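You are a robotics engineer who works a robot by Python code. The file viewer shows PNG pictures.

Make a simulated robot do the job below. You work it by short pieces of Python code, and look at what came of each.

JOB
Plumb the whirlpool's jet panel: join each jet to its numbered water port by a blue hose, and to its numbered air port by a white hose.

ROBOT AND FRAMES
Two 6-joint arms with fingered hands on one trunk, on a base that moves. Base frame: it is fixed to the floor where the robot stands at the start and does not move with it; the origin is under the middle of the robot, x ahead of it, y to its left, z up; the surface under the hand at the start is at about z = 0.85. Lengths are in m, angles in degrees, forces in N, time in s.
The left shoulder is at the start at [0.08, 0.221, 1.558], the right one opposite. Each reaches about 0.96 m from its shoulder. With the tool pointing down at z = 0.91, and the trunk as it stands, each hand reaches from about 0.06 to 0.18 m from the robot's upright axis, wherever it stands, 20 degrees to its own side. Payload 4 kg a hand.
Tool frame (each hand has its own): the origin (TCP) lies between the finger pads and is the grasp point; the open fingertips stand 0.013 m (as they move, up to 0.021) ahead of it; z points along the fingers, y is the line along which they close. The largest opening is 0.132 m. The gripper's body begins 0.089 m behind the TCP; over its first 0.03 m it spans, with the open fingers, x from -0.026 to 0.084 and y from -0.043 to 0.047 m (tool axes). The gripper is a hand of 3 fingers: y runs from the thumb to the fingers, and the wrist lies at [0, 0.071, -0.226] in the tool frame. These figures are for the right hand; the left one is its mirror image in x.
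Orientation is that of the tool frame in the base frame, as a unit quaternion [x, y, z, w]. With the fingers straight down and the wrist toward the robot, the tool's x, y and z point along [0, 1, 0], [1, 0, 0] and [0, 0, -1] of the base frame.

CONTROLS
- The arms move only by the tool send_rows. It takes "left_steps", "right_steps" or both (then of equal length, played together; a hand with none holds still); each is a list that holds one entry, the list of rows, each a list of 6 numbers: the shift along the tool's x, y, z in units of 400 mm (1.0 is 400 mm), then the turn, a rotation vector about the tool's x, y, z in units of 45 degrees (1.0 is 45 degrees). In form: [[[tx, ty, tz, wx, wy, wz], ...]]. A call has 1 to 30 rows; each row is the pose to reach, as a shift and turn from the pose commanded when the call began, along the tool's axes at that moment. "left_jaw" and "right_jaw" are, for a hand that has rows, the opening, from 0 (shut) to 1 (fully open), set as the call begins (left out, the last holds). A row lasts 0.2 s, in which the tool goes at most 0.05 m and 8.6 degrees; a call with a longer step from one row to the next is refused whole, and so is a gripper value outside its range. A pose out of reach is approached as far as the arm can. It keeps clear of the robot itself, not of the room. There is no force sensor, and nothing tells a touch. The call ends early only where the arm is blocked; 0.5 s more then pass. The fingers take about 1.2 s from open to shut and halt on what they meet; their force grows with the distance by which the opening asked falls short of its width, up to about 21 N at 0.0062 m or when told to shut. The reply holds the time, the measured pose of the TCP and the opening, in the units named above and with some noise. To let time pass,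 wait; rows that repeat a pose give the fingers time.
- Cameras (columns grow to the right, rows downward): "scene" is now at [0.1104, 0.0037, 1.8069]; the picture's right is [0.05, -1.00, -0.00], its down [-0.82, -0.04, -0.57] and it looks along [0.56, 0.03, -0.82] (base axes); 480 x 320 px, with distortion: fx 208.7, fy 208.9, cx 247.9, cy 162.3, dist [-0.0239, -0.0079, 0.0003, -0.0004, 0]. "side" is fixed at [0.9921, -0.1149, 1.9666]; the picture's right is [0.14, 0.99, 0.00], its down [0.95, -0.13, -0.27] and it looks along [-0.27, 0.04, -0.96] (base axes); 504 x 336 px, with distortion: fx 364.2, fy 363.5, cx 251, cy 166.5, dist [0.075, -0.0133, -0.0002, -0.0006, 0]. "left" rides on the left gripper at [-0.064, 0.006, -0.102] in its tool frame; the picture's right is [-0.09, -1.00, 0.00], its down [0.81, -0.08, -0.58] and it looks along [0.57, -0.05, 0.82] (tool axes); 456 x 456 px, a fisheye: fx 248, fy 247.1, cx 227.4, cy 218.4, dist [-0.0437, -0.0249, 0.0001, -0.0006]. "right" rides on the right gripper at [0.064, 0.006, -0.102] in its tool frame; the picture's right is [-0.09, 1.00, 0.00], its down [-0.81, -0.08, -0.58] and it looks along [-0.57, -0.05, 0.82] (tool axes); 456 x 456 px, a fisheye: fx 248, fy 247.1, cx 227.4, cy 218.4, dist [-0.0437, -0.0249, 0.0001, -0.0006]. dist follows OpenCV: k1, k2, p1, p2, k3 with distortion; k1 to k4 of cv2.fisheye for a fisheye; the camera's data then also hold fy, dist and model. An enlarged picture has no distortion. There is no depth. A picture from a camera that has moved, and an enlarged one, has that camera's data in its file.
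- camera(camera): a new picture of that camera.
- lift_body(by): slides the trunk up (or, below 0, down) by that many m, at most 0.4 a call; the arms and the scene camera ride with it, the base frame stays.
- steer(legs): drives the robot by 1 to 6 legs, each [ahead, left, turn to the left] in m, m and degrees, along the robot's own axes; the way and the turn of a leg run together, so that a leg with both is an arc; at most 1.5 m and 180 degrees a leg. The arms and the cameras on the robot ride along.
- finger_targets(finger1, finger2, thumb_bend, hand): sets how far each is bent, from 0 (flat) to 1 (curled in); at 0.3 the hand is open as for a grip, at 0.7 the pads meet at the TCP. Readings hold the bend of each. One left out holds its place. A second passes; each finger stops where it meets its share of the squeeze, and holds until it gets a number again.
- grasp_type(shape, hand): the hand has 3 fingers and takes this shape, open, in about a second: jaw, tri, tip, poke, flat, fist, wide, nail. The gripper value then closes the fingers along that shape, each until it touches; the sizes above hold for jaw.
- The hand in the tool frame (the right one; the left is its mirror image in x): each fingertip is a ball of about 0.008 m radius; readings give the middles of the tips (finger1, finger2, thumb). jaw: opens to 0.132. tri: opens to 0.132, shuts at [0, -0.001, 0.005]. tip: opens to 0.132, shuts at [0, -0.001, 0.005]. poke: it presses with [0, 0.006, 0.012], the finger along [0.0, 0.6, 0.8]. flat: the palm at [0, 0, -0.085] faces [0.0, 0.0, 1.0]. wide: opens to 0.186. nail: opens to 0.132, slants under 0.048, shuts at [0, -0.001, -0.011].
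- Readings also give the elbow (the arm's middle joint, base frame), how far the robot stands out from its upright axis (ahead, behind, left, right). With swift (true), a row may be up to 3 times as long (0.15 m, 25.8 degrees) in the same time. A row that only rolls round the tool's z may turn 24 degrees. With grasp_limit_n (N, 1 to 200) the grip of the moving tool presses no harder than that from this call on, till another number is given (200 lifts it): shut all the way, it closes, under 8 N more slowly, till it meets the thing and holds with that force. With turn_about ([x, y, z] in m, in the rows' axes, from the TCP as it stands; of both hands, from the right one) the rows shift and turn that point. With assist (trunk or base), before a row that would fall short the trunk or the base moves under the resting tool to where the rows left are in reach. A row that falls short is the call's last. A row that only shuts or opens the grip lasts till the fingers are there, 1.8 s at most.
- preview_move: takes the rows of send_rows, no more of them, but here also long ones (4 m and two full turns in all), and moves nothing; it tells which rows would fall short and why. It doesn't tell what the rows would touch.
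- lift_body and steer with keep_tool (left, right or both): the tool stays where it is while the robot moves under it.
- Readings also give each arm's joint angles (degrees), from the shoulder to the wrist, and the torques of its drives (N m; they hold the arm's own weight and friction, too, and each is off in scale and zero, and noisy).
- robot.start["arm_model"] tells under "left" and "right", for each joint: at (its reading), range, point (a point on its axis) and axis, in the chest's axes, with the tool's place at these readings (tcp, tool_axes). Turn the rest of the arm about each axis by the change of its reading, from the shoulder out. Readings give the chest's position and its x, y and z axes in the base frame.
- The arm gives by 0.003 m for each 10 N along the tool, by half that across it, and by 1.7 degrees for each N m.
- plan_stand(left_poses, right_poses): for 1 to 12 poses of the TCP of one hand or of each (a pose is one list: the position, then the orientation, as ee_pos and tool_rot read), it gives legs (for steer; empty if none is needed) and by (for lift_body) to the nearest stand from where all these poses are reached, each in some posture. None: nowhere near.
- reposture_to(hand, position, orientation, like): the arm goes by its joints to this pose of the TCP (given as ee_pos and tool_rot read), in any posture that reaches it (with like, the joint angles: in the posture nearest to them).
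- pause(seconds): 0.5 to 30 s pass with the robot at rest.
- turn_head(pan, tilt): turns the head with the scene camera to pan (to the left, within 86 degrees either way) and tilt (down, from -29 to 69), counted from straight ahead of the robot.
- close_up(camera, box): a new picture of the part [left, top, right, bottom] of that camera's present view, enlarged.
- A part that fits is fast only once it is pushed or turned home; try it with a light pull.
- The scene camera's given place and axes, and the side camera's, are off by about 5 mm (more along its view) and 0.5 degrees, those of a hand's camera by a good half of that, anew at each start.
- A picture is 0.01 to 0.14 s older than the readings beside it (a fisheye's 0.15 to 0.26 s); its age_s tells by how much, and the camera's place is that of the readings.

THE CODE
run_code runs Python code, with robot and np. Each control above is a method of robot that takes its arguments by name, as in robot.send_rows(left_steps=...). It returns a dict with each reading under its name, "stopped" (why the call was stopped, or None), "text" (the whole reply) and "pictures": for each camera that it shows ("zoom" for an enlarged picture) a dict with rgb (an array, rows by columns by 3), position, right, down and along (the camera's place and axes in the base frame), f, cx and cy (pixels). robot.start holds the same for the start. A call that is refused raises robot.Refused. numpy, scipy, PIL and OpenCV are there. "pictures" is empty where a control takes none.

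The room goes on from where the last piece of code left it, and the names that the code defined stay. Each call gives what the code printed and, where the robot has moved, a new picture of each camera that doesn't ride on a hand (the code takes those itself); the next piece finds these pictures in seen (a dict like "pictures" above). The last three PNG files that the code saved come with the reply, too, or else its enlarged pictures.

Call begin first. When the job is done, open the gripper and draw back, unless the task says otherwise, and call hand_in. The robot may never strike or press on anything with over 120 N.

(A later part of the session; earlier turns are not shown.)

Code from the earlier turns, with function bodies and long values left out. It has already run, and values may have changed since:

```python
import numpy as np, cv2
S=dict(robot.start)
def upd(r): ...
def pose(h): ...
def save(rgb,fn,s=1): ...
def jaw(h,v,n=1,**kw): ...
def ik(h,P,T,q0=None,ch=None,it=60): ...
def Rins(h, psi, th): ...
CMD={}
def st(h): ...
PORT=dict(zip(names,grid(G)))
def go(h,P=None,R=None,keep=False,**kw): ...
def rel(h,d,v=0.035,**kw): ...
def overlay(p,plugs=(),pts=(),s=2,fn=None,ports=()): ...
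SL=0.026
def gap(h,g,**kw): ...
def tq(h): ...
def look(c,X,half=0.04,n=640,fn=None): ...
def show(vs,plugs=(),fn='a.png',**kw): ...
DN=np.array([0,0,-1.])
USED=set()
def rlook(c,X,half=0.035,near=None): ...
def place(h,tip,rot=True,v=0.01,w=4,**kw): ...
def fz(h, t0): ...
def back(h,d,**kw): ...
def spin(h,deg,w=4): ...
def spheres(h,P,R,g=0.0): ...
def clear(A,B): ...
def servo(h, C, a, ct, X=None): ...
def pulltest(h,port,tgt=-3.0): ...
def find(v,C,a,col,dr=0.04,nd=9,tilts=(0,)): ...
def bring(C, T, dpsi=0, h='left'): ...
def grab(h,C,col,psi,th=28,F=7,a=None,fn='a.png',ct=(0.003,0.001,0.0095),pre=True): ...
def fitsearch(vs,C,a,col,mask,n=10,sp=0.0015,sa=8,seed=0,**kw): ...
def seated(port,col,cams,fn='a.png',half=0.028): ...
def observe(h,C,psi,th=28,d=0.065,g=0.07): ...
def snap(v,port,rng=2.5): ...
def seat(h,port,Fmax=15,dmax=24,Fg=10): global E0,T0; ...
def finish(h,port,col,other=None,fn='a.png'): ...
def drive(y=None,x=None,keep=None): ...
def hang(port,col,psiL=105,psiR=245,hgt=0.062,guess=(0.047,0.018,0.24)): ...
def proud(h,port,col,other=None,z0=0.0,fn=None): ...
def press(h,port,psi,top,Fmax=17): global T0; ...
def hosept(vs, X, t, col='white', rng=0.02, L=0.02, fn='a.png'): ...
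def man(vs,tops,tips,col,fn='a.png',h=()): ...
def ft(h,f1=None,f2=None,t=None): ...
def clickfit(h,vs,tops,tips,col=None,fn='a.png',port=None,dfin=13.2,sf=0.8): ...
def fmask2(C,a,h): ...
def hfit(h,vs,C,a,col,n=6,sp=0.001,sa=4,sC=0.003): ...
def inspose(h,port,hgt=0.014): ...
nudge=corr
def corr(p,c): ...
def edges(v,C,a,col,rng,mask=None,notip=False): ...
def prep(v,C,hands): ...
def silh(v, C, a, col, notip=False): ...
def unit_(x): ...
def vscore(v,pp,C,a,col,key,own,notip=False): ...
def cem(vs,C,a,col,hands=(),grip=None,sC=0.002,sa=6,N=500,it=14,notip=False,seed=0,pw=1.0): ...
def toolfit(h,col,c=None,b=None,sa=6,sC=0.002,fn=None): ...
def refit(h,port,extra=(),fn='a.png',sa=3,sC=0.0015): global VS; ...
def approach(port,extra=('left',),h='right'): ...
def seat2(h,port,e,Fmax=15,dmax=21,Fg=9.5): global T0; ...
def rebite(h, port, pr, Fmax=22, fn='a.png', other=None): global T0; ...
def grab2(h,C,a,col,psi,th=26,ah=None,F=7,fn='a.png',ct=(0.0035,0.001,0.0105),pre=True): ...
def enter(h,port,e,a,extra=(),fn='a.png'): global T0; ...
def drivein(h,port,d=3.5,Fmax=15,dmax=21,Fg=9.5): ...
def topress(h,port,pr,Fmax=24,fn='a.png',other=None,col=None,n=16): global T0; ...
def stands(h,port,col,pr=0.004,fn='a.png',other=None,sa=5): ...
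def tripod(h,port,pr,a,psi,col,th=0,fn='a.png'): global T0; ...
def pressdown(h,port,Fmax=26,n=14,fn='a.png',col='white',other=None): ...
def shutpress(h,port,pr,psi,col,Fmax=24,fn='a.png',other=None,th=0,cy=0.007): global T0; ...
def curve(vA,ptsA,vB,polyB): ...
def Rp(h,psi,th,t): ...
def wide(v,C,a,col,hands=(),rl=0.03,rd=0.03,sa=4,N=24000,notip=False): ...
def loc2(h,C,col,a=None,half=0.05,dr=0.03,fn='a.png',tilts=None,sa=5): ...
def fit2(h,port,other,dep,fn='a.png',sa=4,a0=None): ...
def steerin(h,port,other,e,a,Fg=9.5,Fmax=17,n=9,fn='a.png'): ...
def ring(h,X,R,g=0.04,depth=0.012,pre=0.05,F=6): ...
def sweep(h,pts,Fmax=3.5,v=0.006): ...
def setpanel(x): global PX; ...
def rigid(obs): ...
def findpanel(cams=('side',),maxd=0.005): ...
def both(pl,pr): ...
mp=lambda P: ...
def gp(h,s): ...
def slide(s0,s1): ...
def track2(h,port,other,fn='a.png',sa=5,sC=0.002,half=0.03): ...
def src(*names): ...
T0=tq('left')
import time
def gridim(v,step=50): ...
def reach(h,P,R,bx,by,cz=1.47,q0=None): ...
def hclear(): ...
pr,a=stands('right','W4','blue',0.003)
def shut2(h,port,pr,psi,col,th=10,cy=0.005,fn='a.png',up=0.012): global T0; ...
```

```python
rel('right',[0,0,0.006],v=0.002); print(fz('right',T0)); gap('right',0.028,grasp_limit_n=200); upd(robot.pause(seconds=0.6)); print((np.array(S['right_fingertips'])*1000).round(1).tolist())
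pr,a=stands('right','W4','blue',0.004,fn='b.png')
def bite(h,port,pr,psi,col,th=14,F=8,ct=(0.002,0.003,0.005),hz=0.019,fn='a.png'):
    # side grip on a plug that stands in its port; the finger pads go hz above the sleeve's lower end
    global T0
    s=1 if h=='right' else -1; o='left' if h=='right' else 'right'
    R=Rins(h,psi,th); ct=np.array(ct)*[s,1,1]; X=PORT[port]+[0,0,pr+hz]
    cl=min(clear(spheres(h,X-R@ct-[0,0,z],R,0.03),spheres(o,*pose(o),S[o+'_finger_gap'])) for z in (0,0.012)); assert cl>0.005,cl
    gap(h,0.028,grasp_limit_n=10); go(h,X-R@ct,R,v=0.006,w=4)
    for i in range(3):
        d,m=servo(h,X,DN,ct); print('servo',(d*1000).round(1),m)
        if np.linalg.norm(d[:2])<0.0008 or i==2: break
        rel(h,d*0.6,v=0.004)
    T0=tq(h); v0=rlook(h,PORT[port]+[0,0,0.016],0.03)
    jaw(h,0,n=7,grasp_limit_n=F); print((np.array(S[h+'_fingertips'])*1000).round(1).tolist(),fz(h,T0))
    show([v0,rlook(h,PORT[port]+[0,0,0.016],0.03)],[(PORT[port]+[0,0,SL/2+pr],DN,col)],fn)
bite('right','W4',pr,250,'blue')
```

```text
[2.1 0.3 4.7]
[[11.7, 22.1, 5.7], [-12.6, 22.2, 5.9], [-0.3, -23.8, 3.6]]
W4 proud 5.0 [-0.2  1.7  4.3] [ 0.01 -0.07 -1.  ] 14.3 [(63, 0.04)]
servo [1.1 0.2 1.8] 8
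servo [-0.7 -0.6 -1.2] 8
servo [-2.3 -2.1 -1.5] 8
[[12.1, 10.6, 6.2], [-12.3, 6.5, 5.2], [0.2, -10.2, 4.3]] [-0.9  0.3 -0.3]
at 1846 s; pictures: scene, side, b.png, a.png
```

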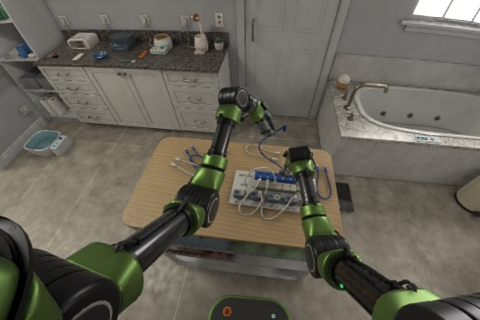

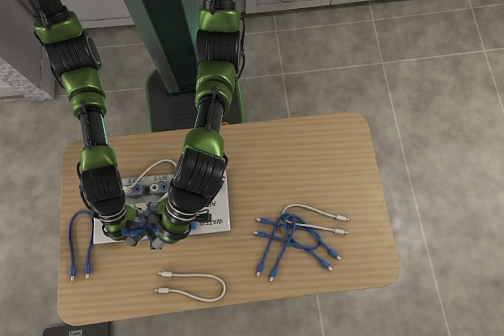

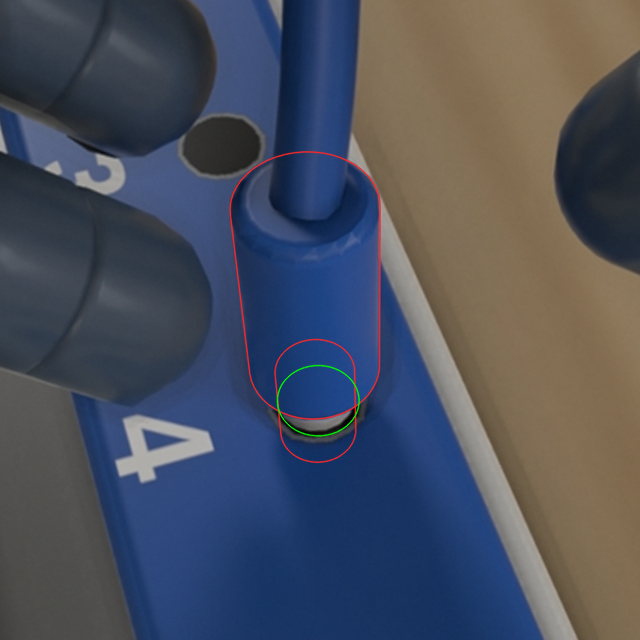

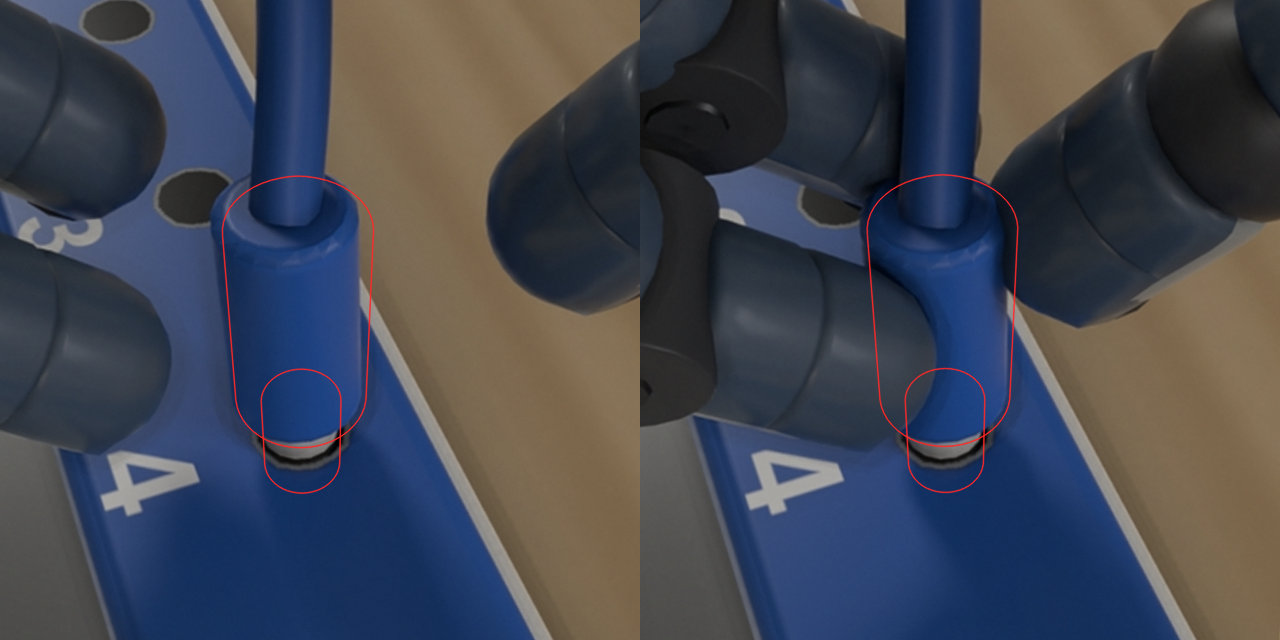

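```python
def pfit(h,port,col,pr0=0.005,other=None,fn=None,gripped=True,span=0.005):
    X=PORT[port]+[0,0,0.014]; vs=[rlook(c,X,0.028) for c in ((h,other) if other else (h,))]
    if port[0]=='J': vs=[snap(v,port,1.2) for v in vs]
    C0=PORT[port]+[0,0,SL/2+pr0]; pps=[prep(v,C0,(h,)) for v in vs]
    def ev(G,key):
        A=unit_(np.c_[-np.tan(np.radians(G[:,1])),-np.tan(np.radians(G[:,2])),-np.ones(len(G))]); Cs=PORT[port]-A*(SL/2+G[:,:1])+np.c_[G[:,3:5],np.zeros(len(G))]
        sc=sum(vscore(v,pp,Cs,A,col,key,gripped and v.get('name')==h,True) for v,pp in zip(vs,pps))-0.5*((G[:,1:3]/4)**2).sum(1)-0.5*((G[:,3:5]/0.0003)**2).sum(1)
        return sc,Cs,A
    rs=np.random.RandomState(0); s0=np.array([span,6,6,0.0004,0.0004]); G=(rs.rand(5000,5)*2-1)*s0+[pr0,0,0,0,0]; G[:,0]=np.clip(G[:,0],-0.001,0.014)
    sc,_,_=ev(G,'c'); el=G[np.argsort(-sc)[:40]]; f=0.2
    for i in range(10):
        G=np.vstack([el,el[rs.randint(40,size=500)]+rs.randn(500,5)*s0*f*rs.rand(500,1)]); sc,Cs,A=ev(G,'c' if i<4 else 'f'); el=G[np.argsort(-sc)[:40]]; f*=0.8
    g=el[:8].mean(0); s,Cs,A=ev(g[None],'f')
    if fn: show(vs,[(Cs[0],A[0],col)],fn)
    return g[0],g[1:3],float(s[0]),overlay(vs[0],[(Cs[0],A[0],col)],s=1),vs,(Cs[0],A[0],col)
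t=time.time(); pr,tl,sc,im,_,_=pfit('right','W4','blue',0.005,fn='a.png'); print(pr,tl,sc,time.time()-t)
```

```text
0.005310271353982818 [-1.1828  0.8062] 7.042500289631541 9.735532999038696
at 1846 s; pictures: a.png
```

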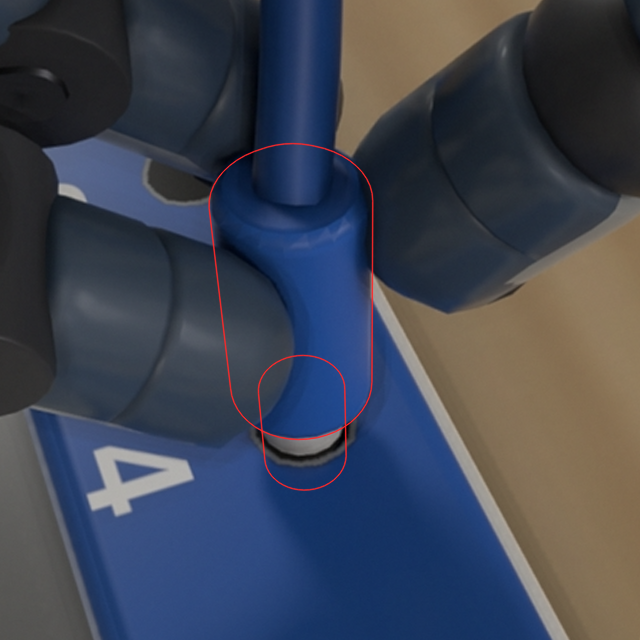

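```python
def vpush(h,port,col,pr,tl,n=7,Fmax=18,step=0.0018,other=None,gain=0.9,fn='a.png',Fg=None):
    if Fg: jaw(h,0,n=2,grasp_limit_n=Fg)
    ims=[]
    for i in range(n):
        d=-np.radians(np.clip(tl,-3,3))*(pr+0.017)*gain
        rel(h,[d[0],d[1],-step],v=0.002); F=fz(h,T0)
        pr,tl,sc,im,vs,pl=pfit(h,port,col,max(pr-0.001,0.002),other,span=0.004); ims.append(im)
        print('pr %.1f'%(pr*1000),'lean',tl.round(1),'sc %.0f'%sc,'F',F,'err',((pose(h)[0]-CMD[h][0])*1000).round(1),(np.array(S[h+'_fingertips'])*1000).round(0).tolist())
        if pr<0.0007 or F[2]>Fmax: break
    save(np.hstack([ims[len(ims)//2],ims[-1]]+([overlay(vs[1],[pl],s=1)] if other else [])),fn)
    return pr,tl
pr,tl=vpush('right','W4','blue',pr,tl,Fg=9)
```

```text
pr 5.0 lean [-1.4  0.1] sc 4 F [-1.6  0.4  3.6] err [-2.6 -0.5  0.8] [[12.0, 11.0, 6.0], [-12.0, 5.0, 4.0], [0.0, -10.0, 3.0]]
pr 4.6 lean [-1.5 -0.3] sc 7 F [-3.  -0.5  6.3] err [-0.6  0.4  1.6] [[12.0, 11.0, 6.0], [-12.0, 4.0, 4.0], [0.0, -10.0, 3.0]]
pr 5.1 lean [-0.5 -2.2] sc 6 F [-2.8 -0.9  8.3] err [-0.7  0.3  3. ] [[12.0, 12.0, 5.0], [-12.0, 4.0, 4.0], [0.0, -10.0, 3.0]]
pr 4.7 lean [-1.2 -0.2] sc 7 F [-3.1 -1.4  9.9] err [-0.9  0.1  5.2] [[12.0, 12.0, 5.0], [-12.0, 4.0, 4.0], [0.0, -8.0, 3.0]]
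pr 4.4 lean [ 0.5 -0.1] sc 7 F [-4.  -1.7 11.2] err [ 0.8 -1.4  6.1] [[12.0, 13.0, 5.0], [-12.0, 4.0, 4.0], [0.0, -8.0, 3.0]]
pr 3.9 lean [ 0.3 -1.5] sc 7 F [-4.3 -1.7 12. ] err [ 0.2 -1.4  6.9] [[12.0, 13.0, 5.0], [-12.0, 3.0, 2.0], [0.0, -8.0, 3.0]]
pr 4.0 lean [-0.5 -1.5] sc 7 F [-4.2 -2.2 13.2] err [ 0.3 -0.8  6.7] [[12.0, 13.0, 5.0], [-12.0, 3.0, 2.0], [0.0, -8.0, 3.0]]
at 1850 s; pictures: scene, side, a.png
```

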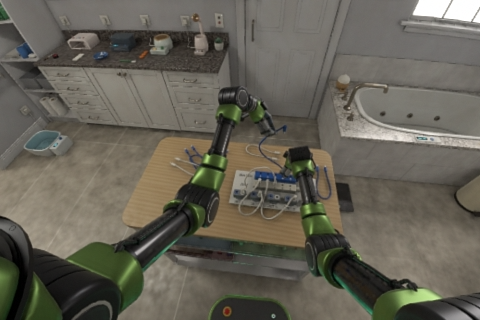

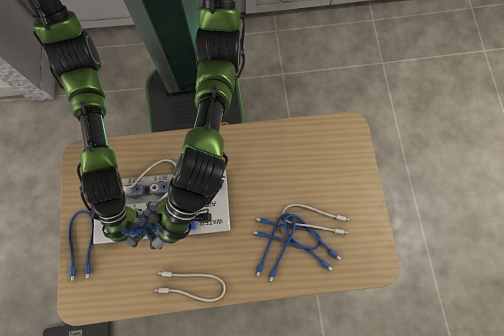

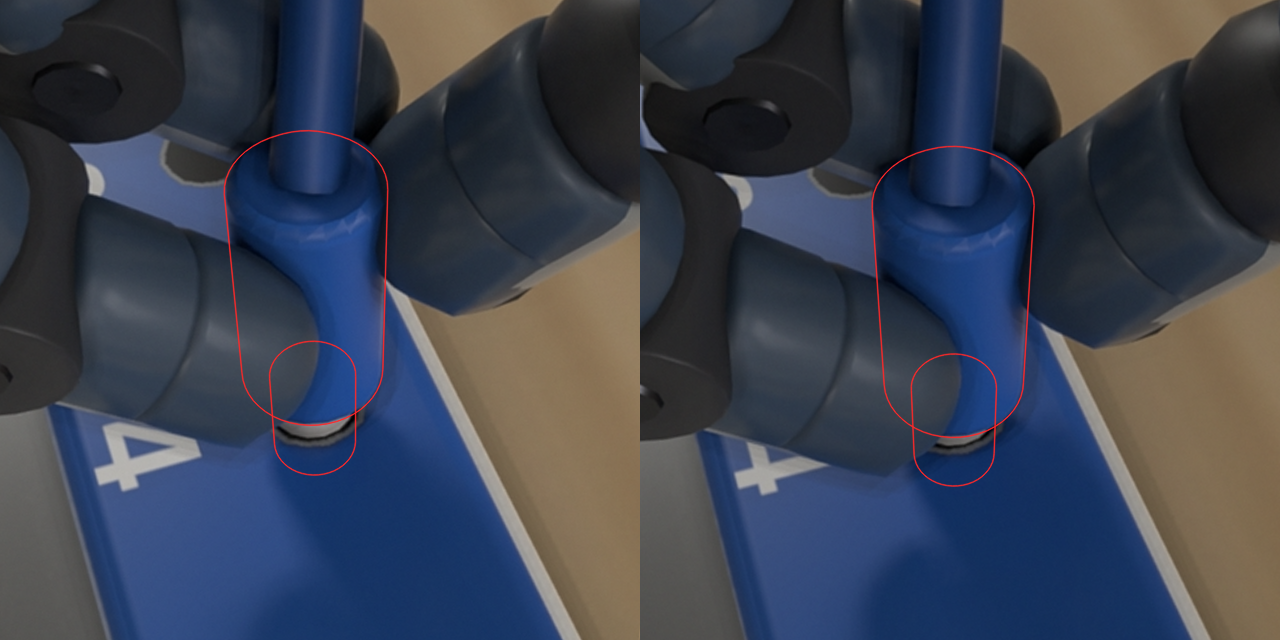

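```python
pr,tl=vpush('right','W4','blue',pr,tl*0.5,n=4,Fmax=22,step=0.0022,gain=0.6,Fg=10.5)
```

```text
pr 0.4 lean [-0.6 -0.2] sc 8 F [-4.4 -3.  10.8] err [ 0.8 -1.   4.6] [[12.0, 13.0, 5.0], [-11.0, 2.0, 4.0], [0.0, -8.0, 3.0]]
at 1851 s; pictures: scene, side, a.png
```

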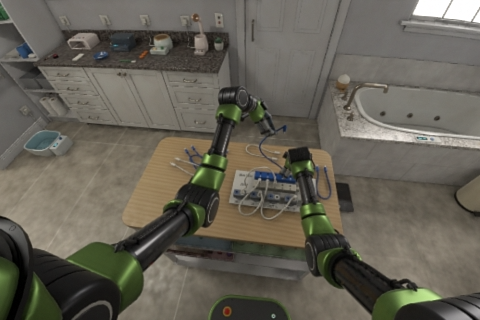

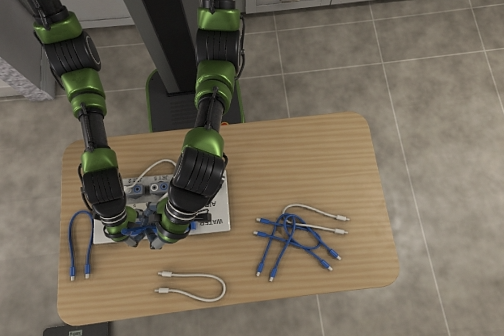

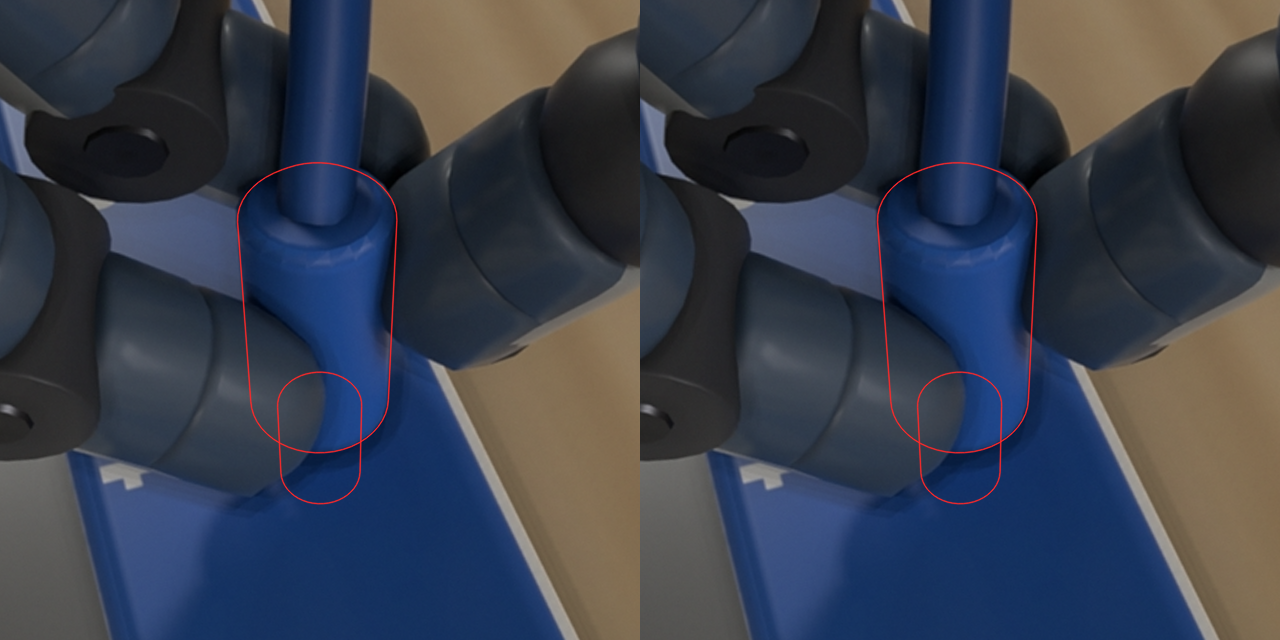

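```python
pulltest('right','W4'); rel('right',[0,0,-0.002],v=0.002); gap('right',0.03,grasp_limit_n=200); upd(robot.pause(seconds=0.6))
back('right',[0.02,0,-0.012],v=0.008); back('right',[0.03,0,-0.02],v=0.015)
pr,a=stands('right','W4','blue',0.0005,fn='b.png')
P,R=pose('left'); st('left'); print(S['left_fingertips'])
vs=[look('scene',P-[0,0,0.08],0.16),look('left',P+R@[0.04,0,0.02],0.06)]; save(np.hstack([gridim(v) for v in vs]),'a.png')
```

```text
pull [np.float64(4.3), np.float64(1.9), np.float64(-1.3), np.float64(-4.6)]
W4 proud 0.4 [-0.4  0.5  0.3] [ 0.02 -0.03 -1.  ] 16.6 [(68, 0.01)]
left P [ 0.8749 -0.3255  1.1494] err [-0.1 -0.5 -0.6] rot [ 0.1 -0.1  0. ] q [-11.9, 40.8, 0.0, 76.6, 24.0, -71.3, -159.9] gap 0.0004
[[-0.0115, 0.0064, 0.0055], [0.0123, 0.0071, 0.007], [0.0004, -0.0118, 0.0045]]
at 1858 s; pictures: scene, side, b.png, a.png
```

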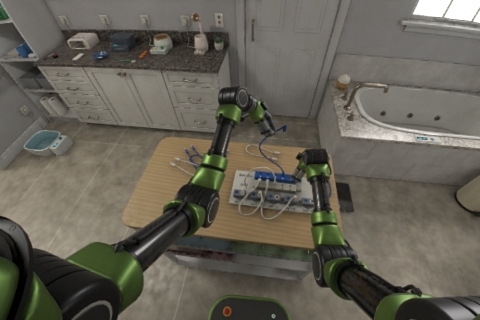

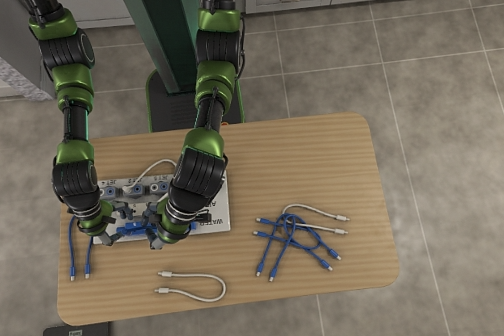

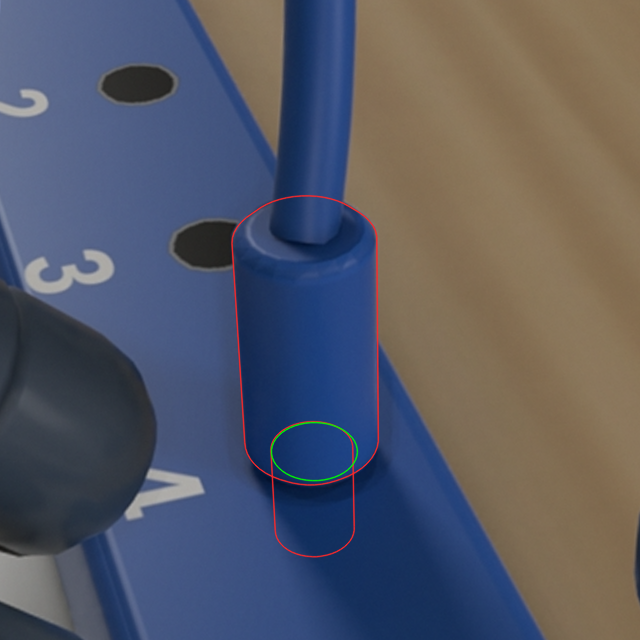

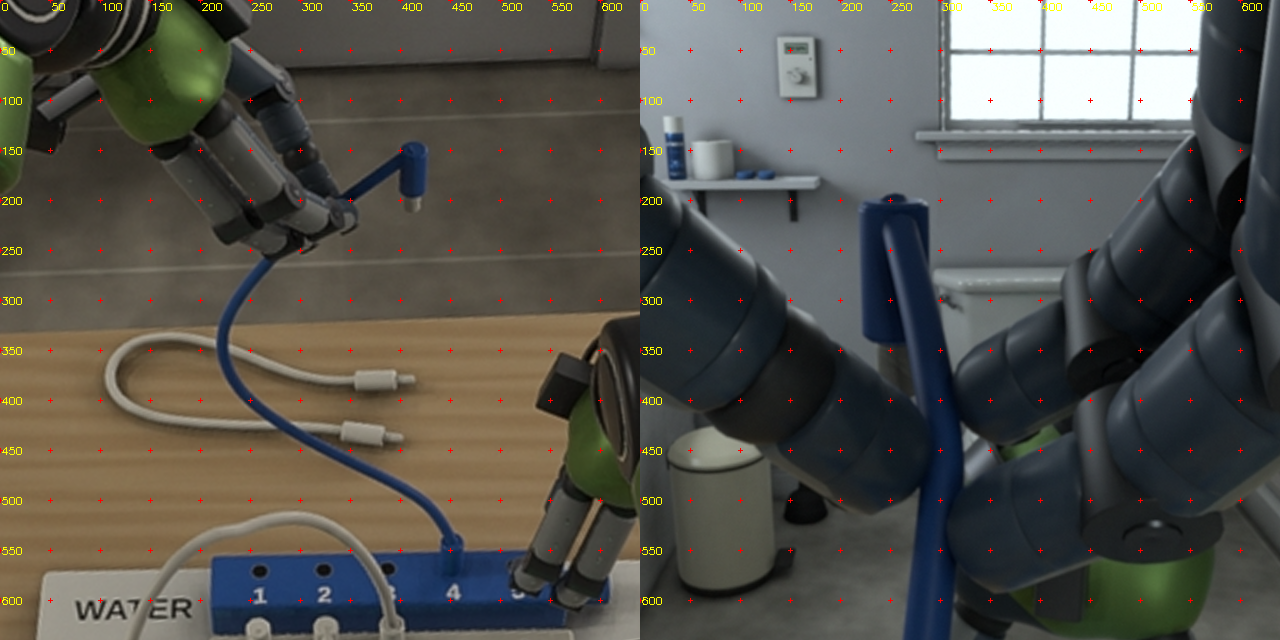

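```python
Bt=np.array([0.735,-0.595,1.035]); RL=Rins('left',66,8); PL=Bt+np.array([0.02,0.046,0.012])
print(ik('left',PL,RL)[0].round(),ik('right',Bt+[0,0,0.01],Rins('right',250,26))[0].round())
R=Rins('right',250,28); Pr=Bt-R@(np.array([0,0,0.009])+0.09*np.array([-0.62,-0.04,0.78])); print(Pr,ik('right',Pr,R))
```

```text
[ -42.   45.    0.   58.   -6.  -63. -158.] [  21.   11.    0.  108.   21.  -78. -168.]
[ 0.702  -0.675   1.0787] (array([  33.6795,   14.5667,    0.    ,  109.4122,   29.854 ,  -85.8386, -172.    ]), np.float64(0.013810714049771251))
at 1858 s; pictures: none, as the robot has not moved
```

```python
gap('right',0.06); go('right',[0.79,-0.53,1.0],None,v=0.02); observe('right',Bt,238,d=0.09); st('right')
go('left',[0.81,-0.44,1.14],Rins('left',72,22),v=0.012,w=3); print(S['left_fingertips'])
go('left',PL,Rins('left',62,8),v=0.012,w=3); upd(robot.pause(seconds=1.5)); print(S['left_fingertips'],hclear()); st('left')
P,R=pose('left'); C,a=loc2('right',P+R@[0.05,0,0.005]-[0,0,0.015],'blue')
v=look('side',[0.78,-0.45,0.95],0.2,800,'b.png')
```

```text
right P [ 0.6839 -0.667   1.0786] err [-2.2352 -0.5934 -0.1329] rot [0.1 0.3 0. ] q [32.7, 8.4, 0.0, 118.2, 21.4, -83.6, -163.8] gap 0.0685
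[[-0.0115, 0.0064, 0.0055], [0.0123, 0.0071, 0.007], [0.0004, -0.0118, 0.0045]]
[[-0.0115, 0.0064, 0.0055], [0.0123, 0.0071, 0.007], [0.0004, -0.0118, 0.0045]] 0.0948
left P [ 0.7573 -0.5504  1.05  ] err [ 2.3 -1.4  3. ] rot [-0.1 -0.   0. ] q [-41.9, 44.6, 0.0, 59.0, -3.0, -62.7, -163.2] gap 0.0004
found 31.6 29.7 [ 0.7455 -0.5939  1.0355] [-0.073 -0.076 -0.994] [(114, 0.08)]
at 1871 s; pictures: scene, side, a.png, b.png
```

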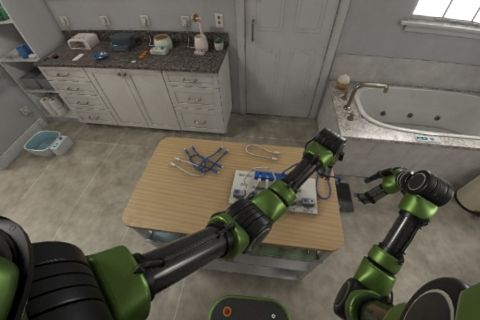

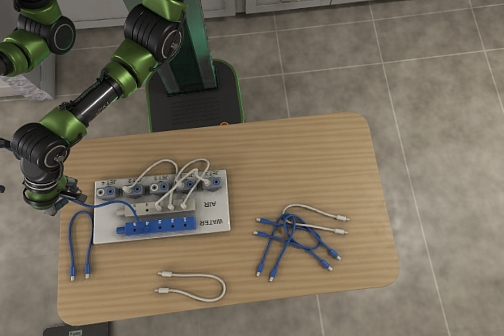

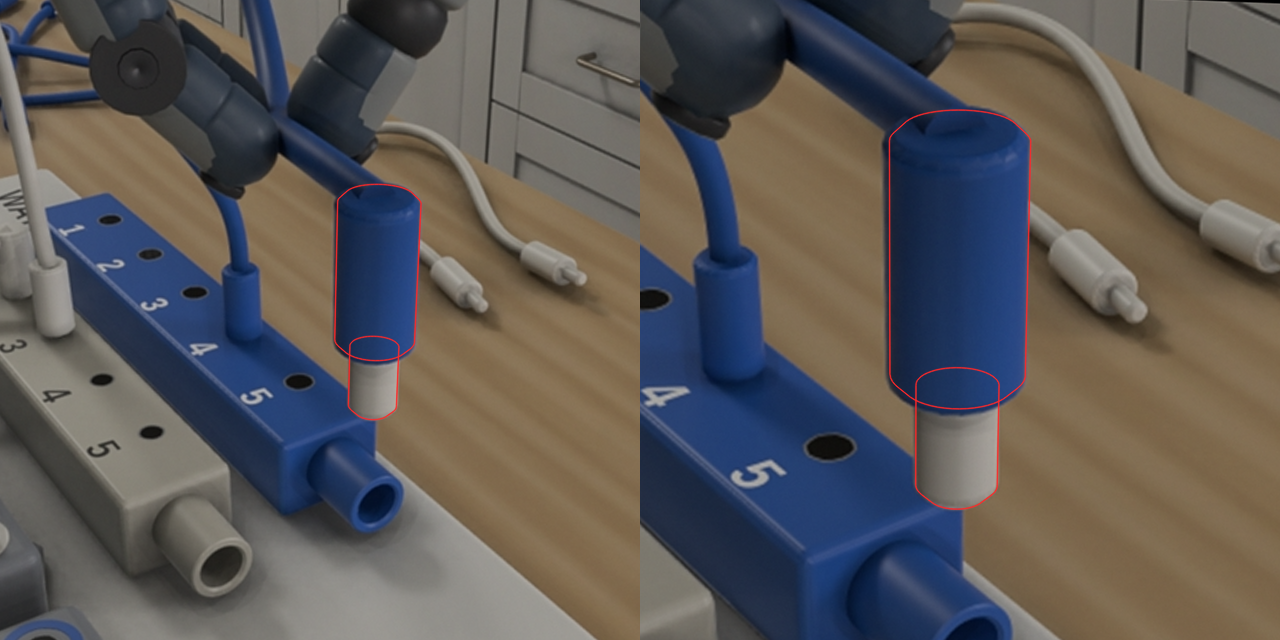

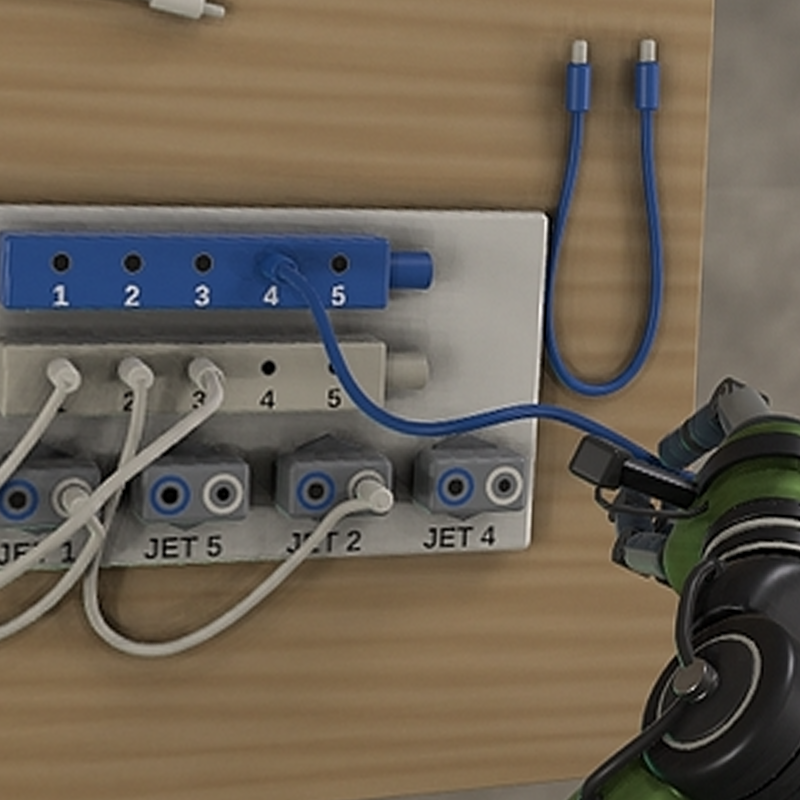

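```python
bring(C,C+[0,0.01,0],dpsi=-6); st('left')
C,a=loc2('right',C+[0,0.01,0],'blue',half=0.035,dr=0.015,fn=None,sa=2)
print(ik('right',C+[0,0,0.01],Rins('right',251,26))[0].round())
grab2('right',C,DN,'blue',250,th=24,F=7,ct=(0.0035,0.001,0.009)); print(S['left_fingertips'],hclear())
```

```text
left P [ 0.761  -0.5422  1.0485] err [-0.7857 -0.3257 -1.5   ] rot [-0.4 -0.1 -0.1] q [-40.3, 44.4, 0.0, 59.1, 2.9, -62.3, -171.5] gap 0.0004
found 33.5 29.5 [ 0.7414 -0.5856  1.0346] [-0.051 -0.052 -0.997] [(113, 0.06)]
[  20.   12.    0.  107.   20.  -77. -168.]
clear 0.013
found 22.8 23.7 [ 0.7402 -0.5894  1.0377] [-0.023 -0.053 -0.998] [(110, 0.03)]
grip err [ 4.1  0.4 -0.2] [0.42 0.01 0.91] 24.5 [(99, 0.03)]
grip err [ 2.8  2.2 -0.4] [0.41 0.   0.91] 27.0 [(100, 0.01)]
grip err [ 1.6 -0.8 -1.2] [0.41 0.01 0.91] 27.4 [(99, 0.01)]
[[12.0, 9.8, 4.8], [-11.4, 6.0, 5.1], [0.2, -12.9, 4.2]]
  hold [2.3 1.3 8.3] [0.36 0.19 0.91] 11.5 [(55, 0.01)] [13.2 13.2 13.1]
[[-0.0115, 0.0064, 0.0055], [0.0122, 0.0056, 0.0056], [0.0004, -0.0118, 0.0045]] 0.0151
at 1884 s; pictures: scene, side, a.png
```

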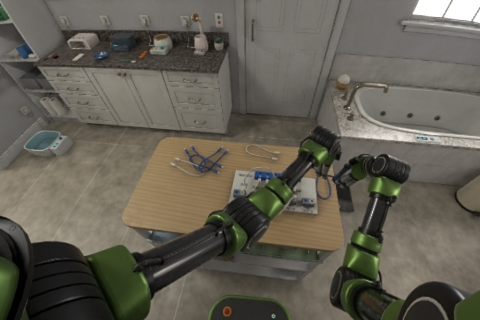

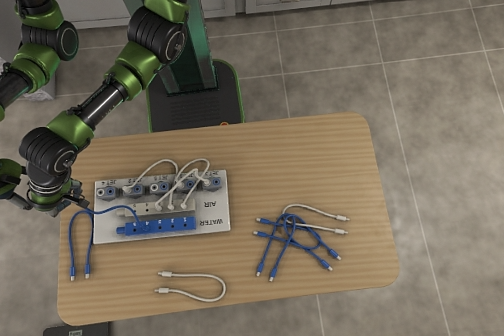

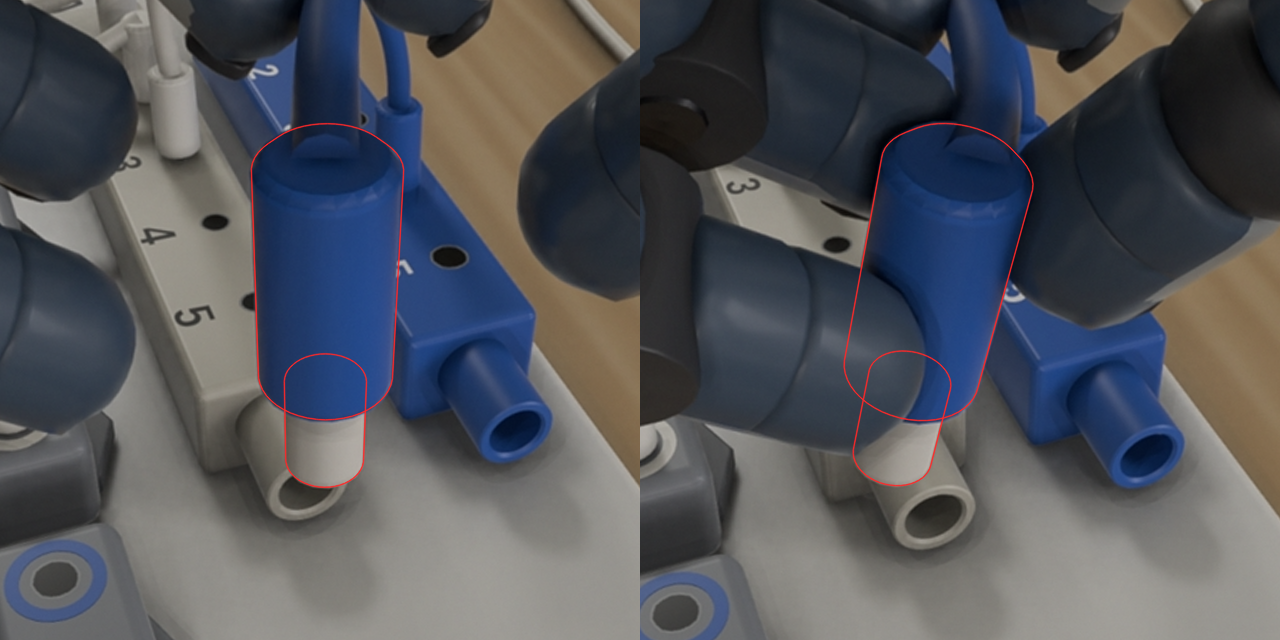

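```python
gap('left',0.04,grasp_limit_n=10); upd(robot.pause(seconds=0.7)); v0=look('left',pose('left')[0],0.06)
go('left',pose('left')[0]+[0.0,0.02,0.05],Rins('left',62,10),v=0.012); upd(robot.pause(seconds=0.7))
v,C,a=toolfit('right','blue'); print((np.array(S['right_fingertips'])*1000).round(1).tolist())
save(np.hstack([v0['rgb'],look('left',C,0.1)['rgb'],overlay(v,[(C,a,'blue')],s=1)]),'a.png')
v=look('side',[0.78,-0.45,0.95],0.2,800,'b.png')
```

```text
hold [2.2 1.5 8.5] [0.37 0.15 0.92] 17.9 [(54, 0.01)] [13.3 13.4 13.5]
[[12.0, 9.8, 4.8], [-12.4, 5.1, 5.9], [0.2, -12.9, 4.2]]
at 1889 s; pictures: scene, side, a.png, b.png
```

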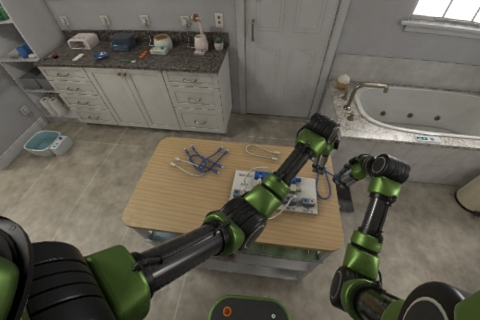

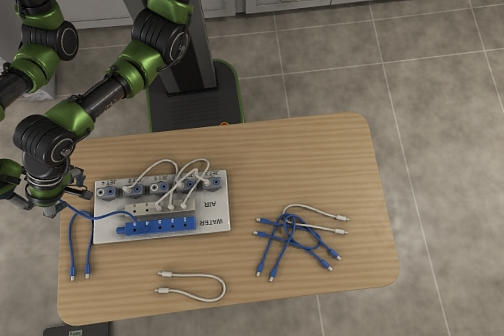

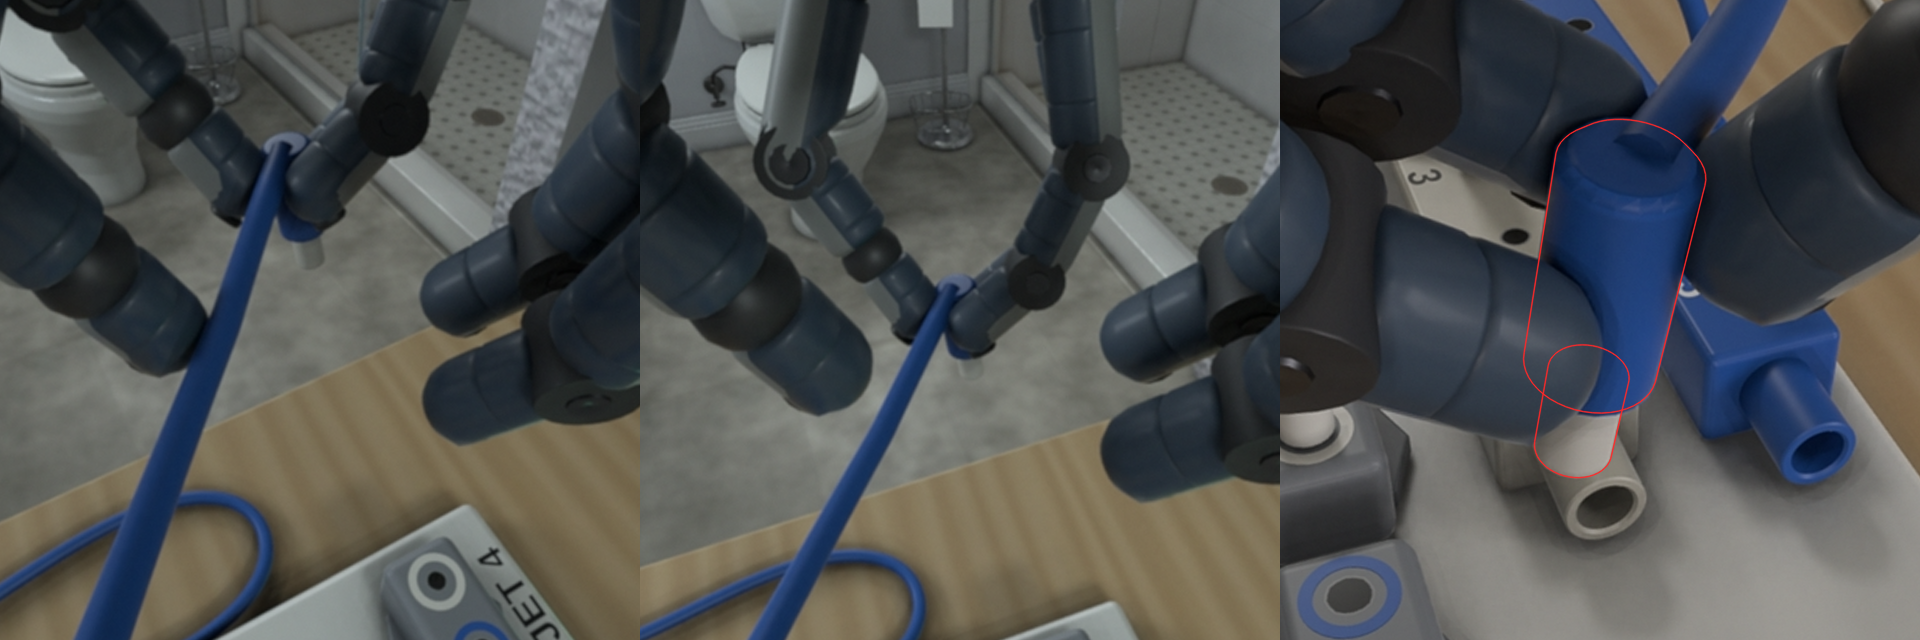

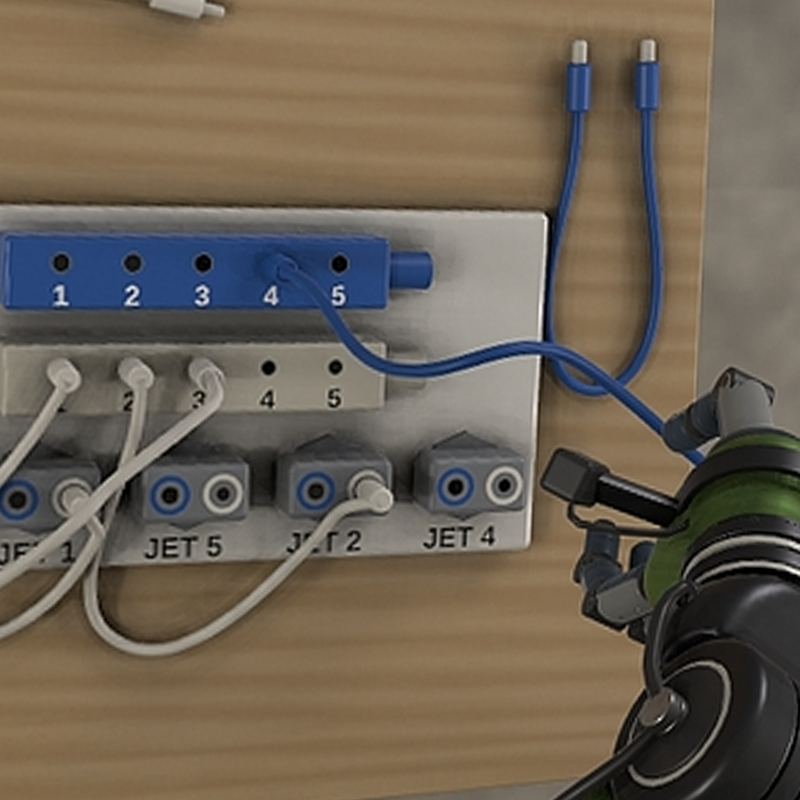

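```python
go('left',[0.64,-0.46,1.11],Rins('left',110,20),v=0.025); observe('left',PORT['J4w']+[0,0,0.02],155,th=32,d=0.15,g=0.09); st('left')
P2,R2=inspose('right','J4w',0.0); print(ik('right',P2,R2)[0].round(),clear(spheres('right',P2,R2,0.005),spheres('left',*pose('left'),0.09)))
place('right',PORT['J4w']+[0.0,-0.03,0.06],v=0.01,w=3); place('right',PORT['J4w']+[0,0,0.016],v=0.008); upd(robot.pause(seconds=0.7))
e,a=track2('right','J4w','left')
v=look('side',[0.78,-0.45,0.93],0.2,800,'b.png')
```

```text
left P [ 0.5851 -0.4432  0.9721] err [ 0.4329  0.0155 -0.3587] rot [-0.1  0.3  0.1] q [-61.5, 9.9, 0.0, 95.8, -50.9, -102.9, -55.3] gap 0.09
[   6.   -3.    0.  104.    7.  -49. -161.] 0.062356067597088914
tip-port [ 3.8  2.2 19. ] a [ 0.154  0.104 -0.983] 17.7 [(51, 0.17), (67, 0.09)] hold [1.6 1.  6. ] [0.23 0.04 0.97] [None, None]
at 1900 s; pictures: scene, side, a.png, b.png
```

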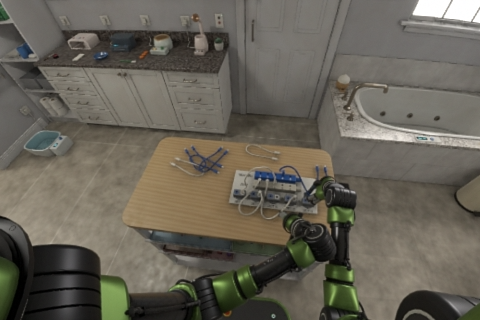

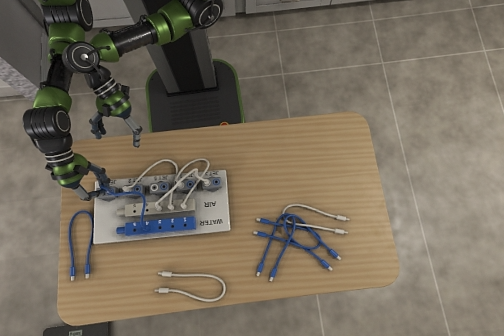

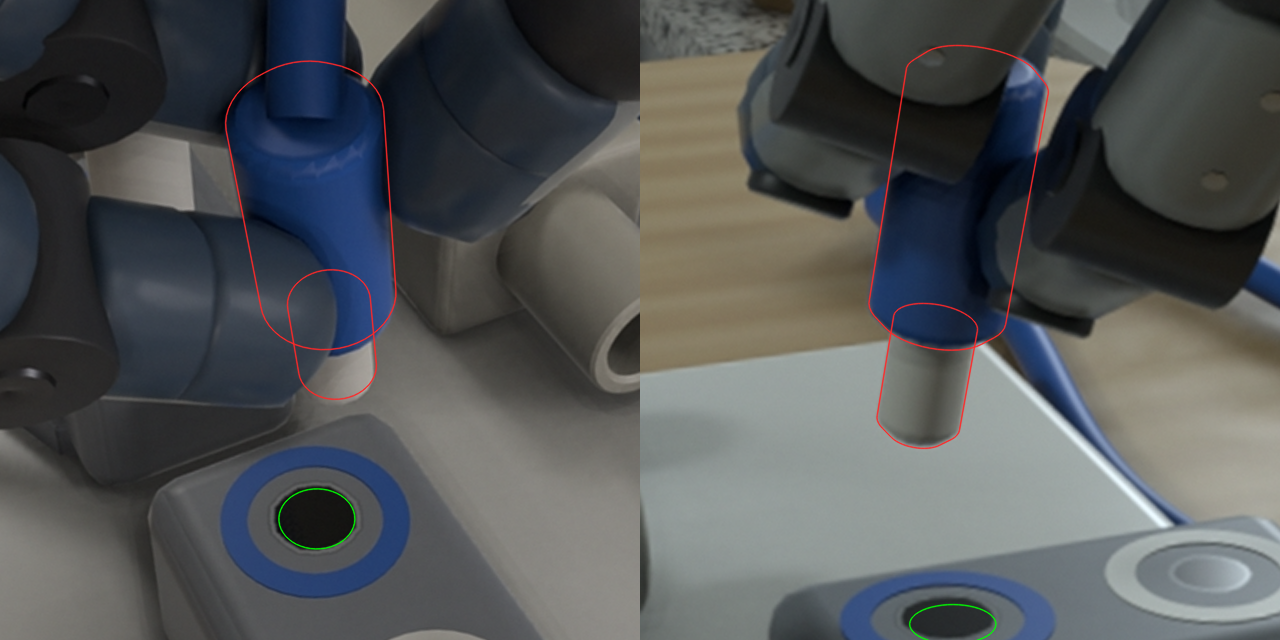

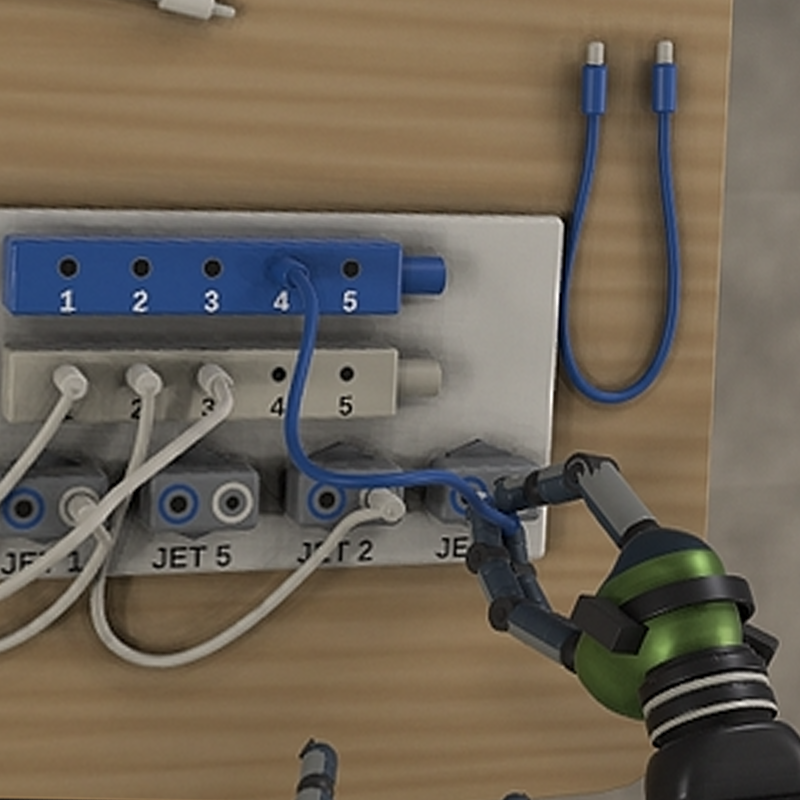

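```python
def home(h,port,other,e,a,n=4,hs=(0.007,0.003,0.0015,0.0015,0.0015)):
    for i in range(n):
        tilt=np.degrees(np.arccos(-a[2]))
        nudge(h,e,a,hs[i],rot=tilt>1.5,gain=0.9 if np.hypot(*e[:2])>2.5 else 0.65); upd(robot.pause(seconds=0.5))
        e,a=track2(h,port,other,sa=4,sC=0.0015) if other else refit(h,port,(),sa=3)
        if i>=1 and np.hypot(*e[:2])<0.7 and e[2]<3.5 and np.degrees(np.arccos(-a[2]))<2.2: break
    return e,a
e,a=home('right','J4w','left',e,a)
```

```text
tip-port [-1.3  0.   6.4] a [-0.     0.009 -1.   ] 25.8 [(51, 0.01), (66, 0.09)] hold [2.7 2.5 6.3] [0.22 0.04 0.97] [([0.1, 0.1], 0.4), ([-0.1, 0.0], 0.65)]
tip-port [-0.7  0.2  2.9] a [-0.001  0.01  -1.   ] 27.6 [(51, 0.08), (69, 0.1)] hold [2.6 2.8 6.4] [0.22 0.05 0.97] [([0.0, 0.1], 0.36), ([-0.2, -0.2], 0.49)]
tip-port [0.7 0.5 1.4] a [-0.002  0.01  -1.   ] 30.5 [(50, 0.05), (71, 0.09)] hold [2.  1.9 6.7] [0.22 0.05 0.97] [([0.0, 0.2], 0.34), ([-1.1, -0.6], 0.49)]
tip-port [0.8 0.5 1.4] a [-0.001  0.011 -1.   ] 30.4 [(50, 0.07), (70, 0.1)] hold [1.5 1.6 6.9] [0.22 0.05 0.97] [([0.0, 0.2], 0.34), ([-1.1, -0.6], 0.48)]
at 1905 s; pictures: scene, side, a.png
```

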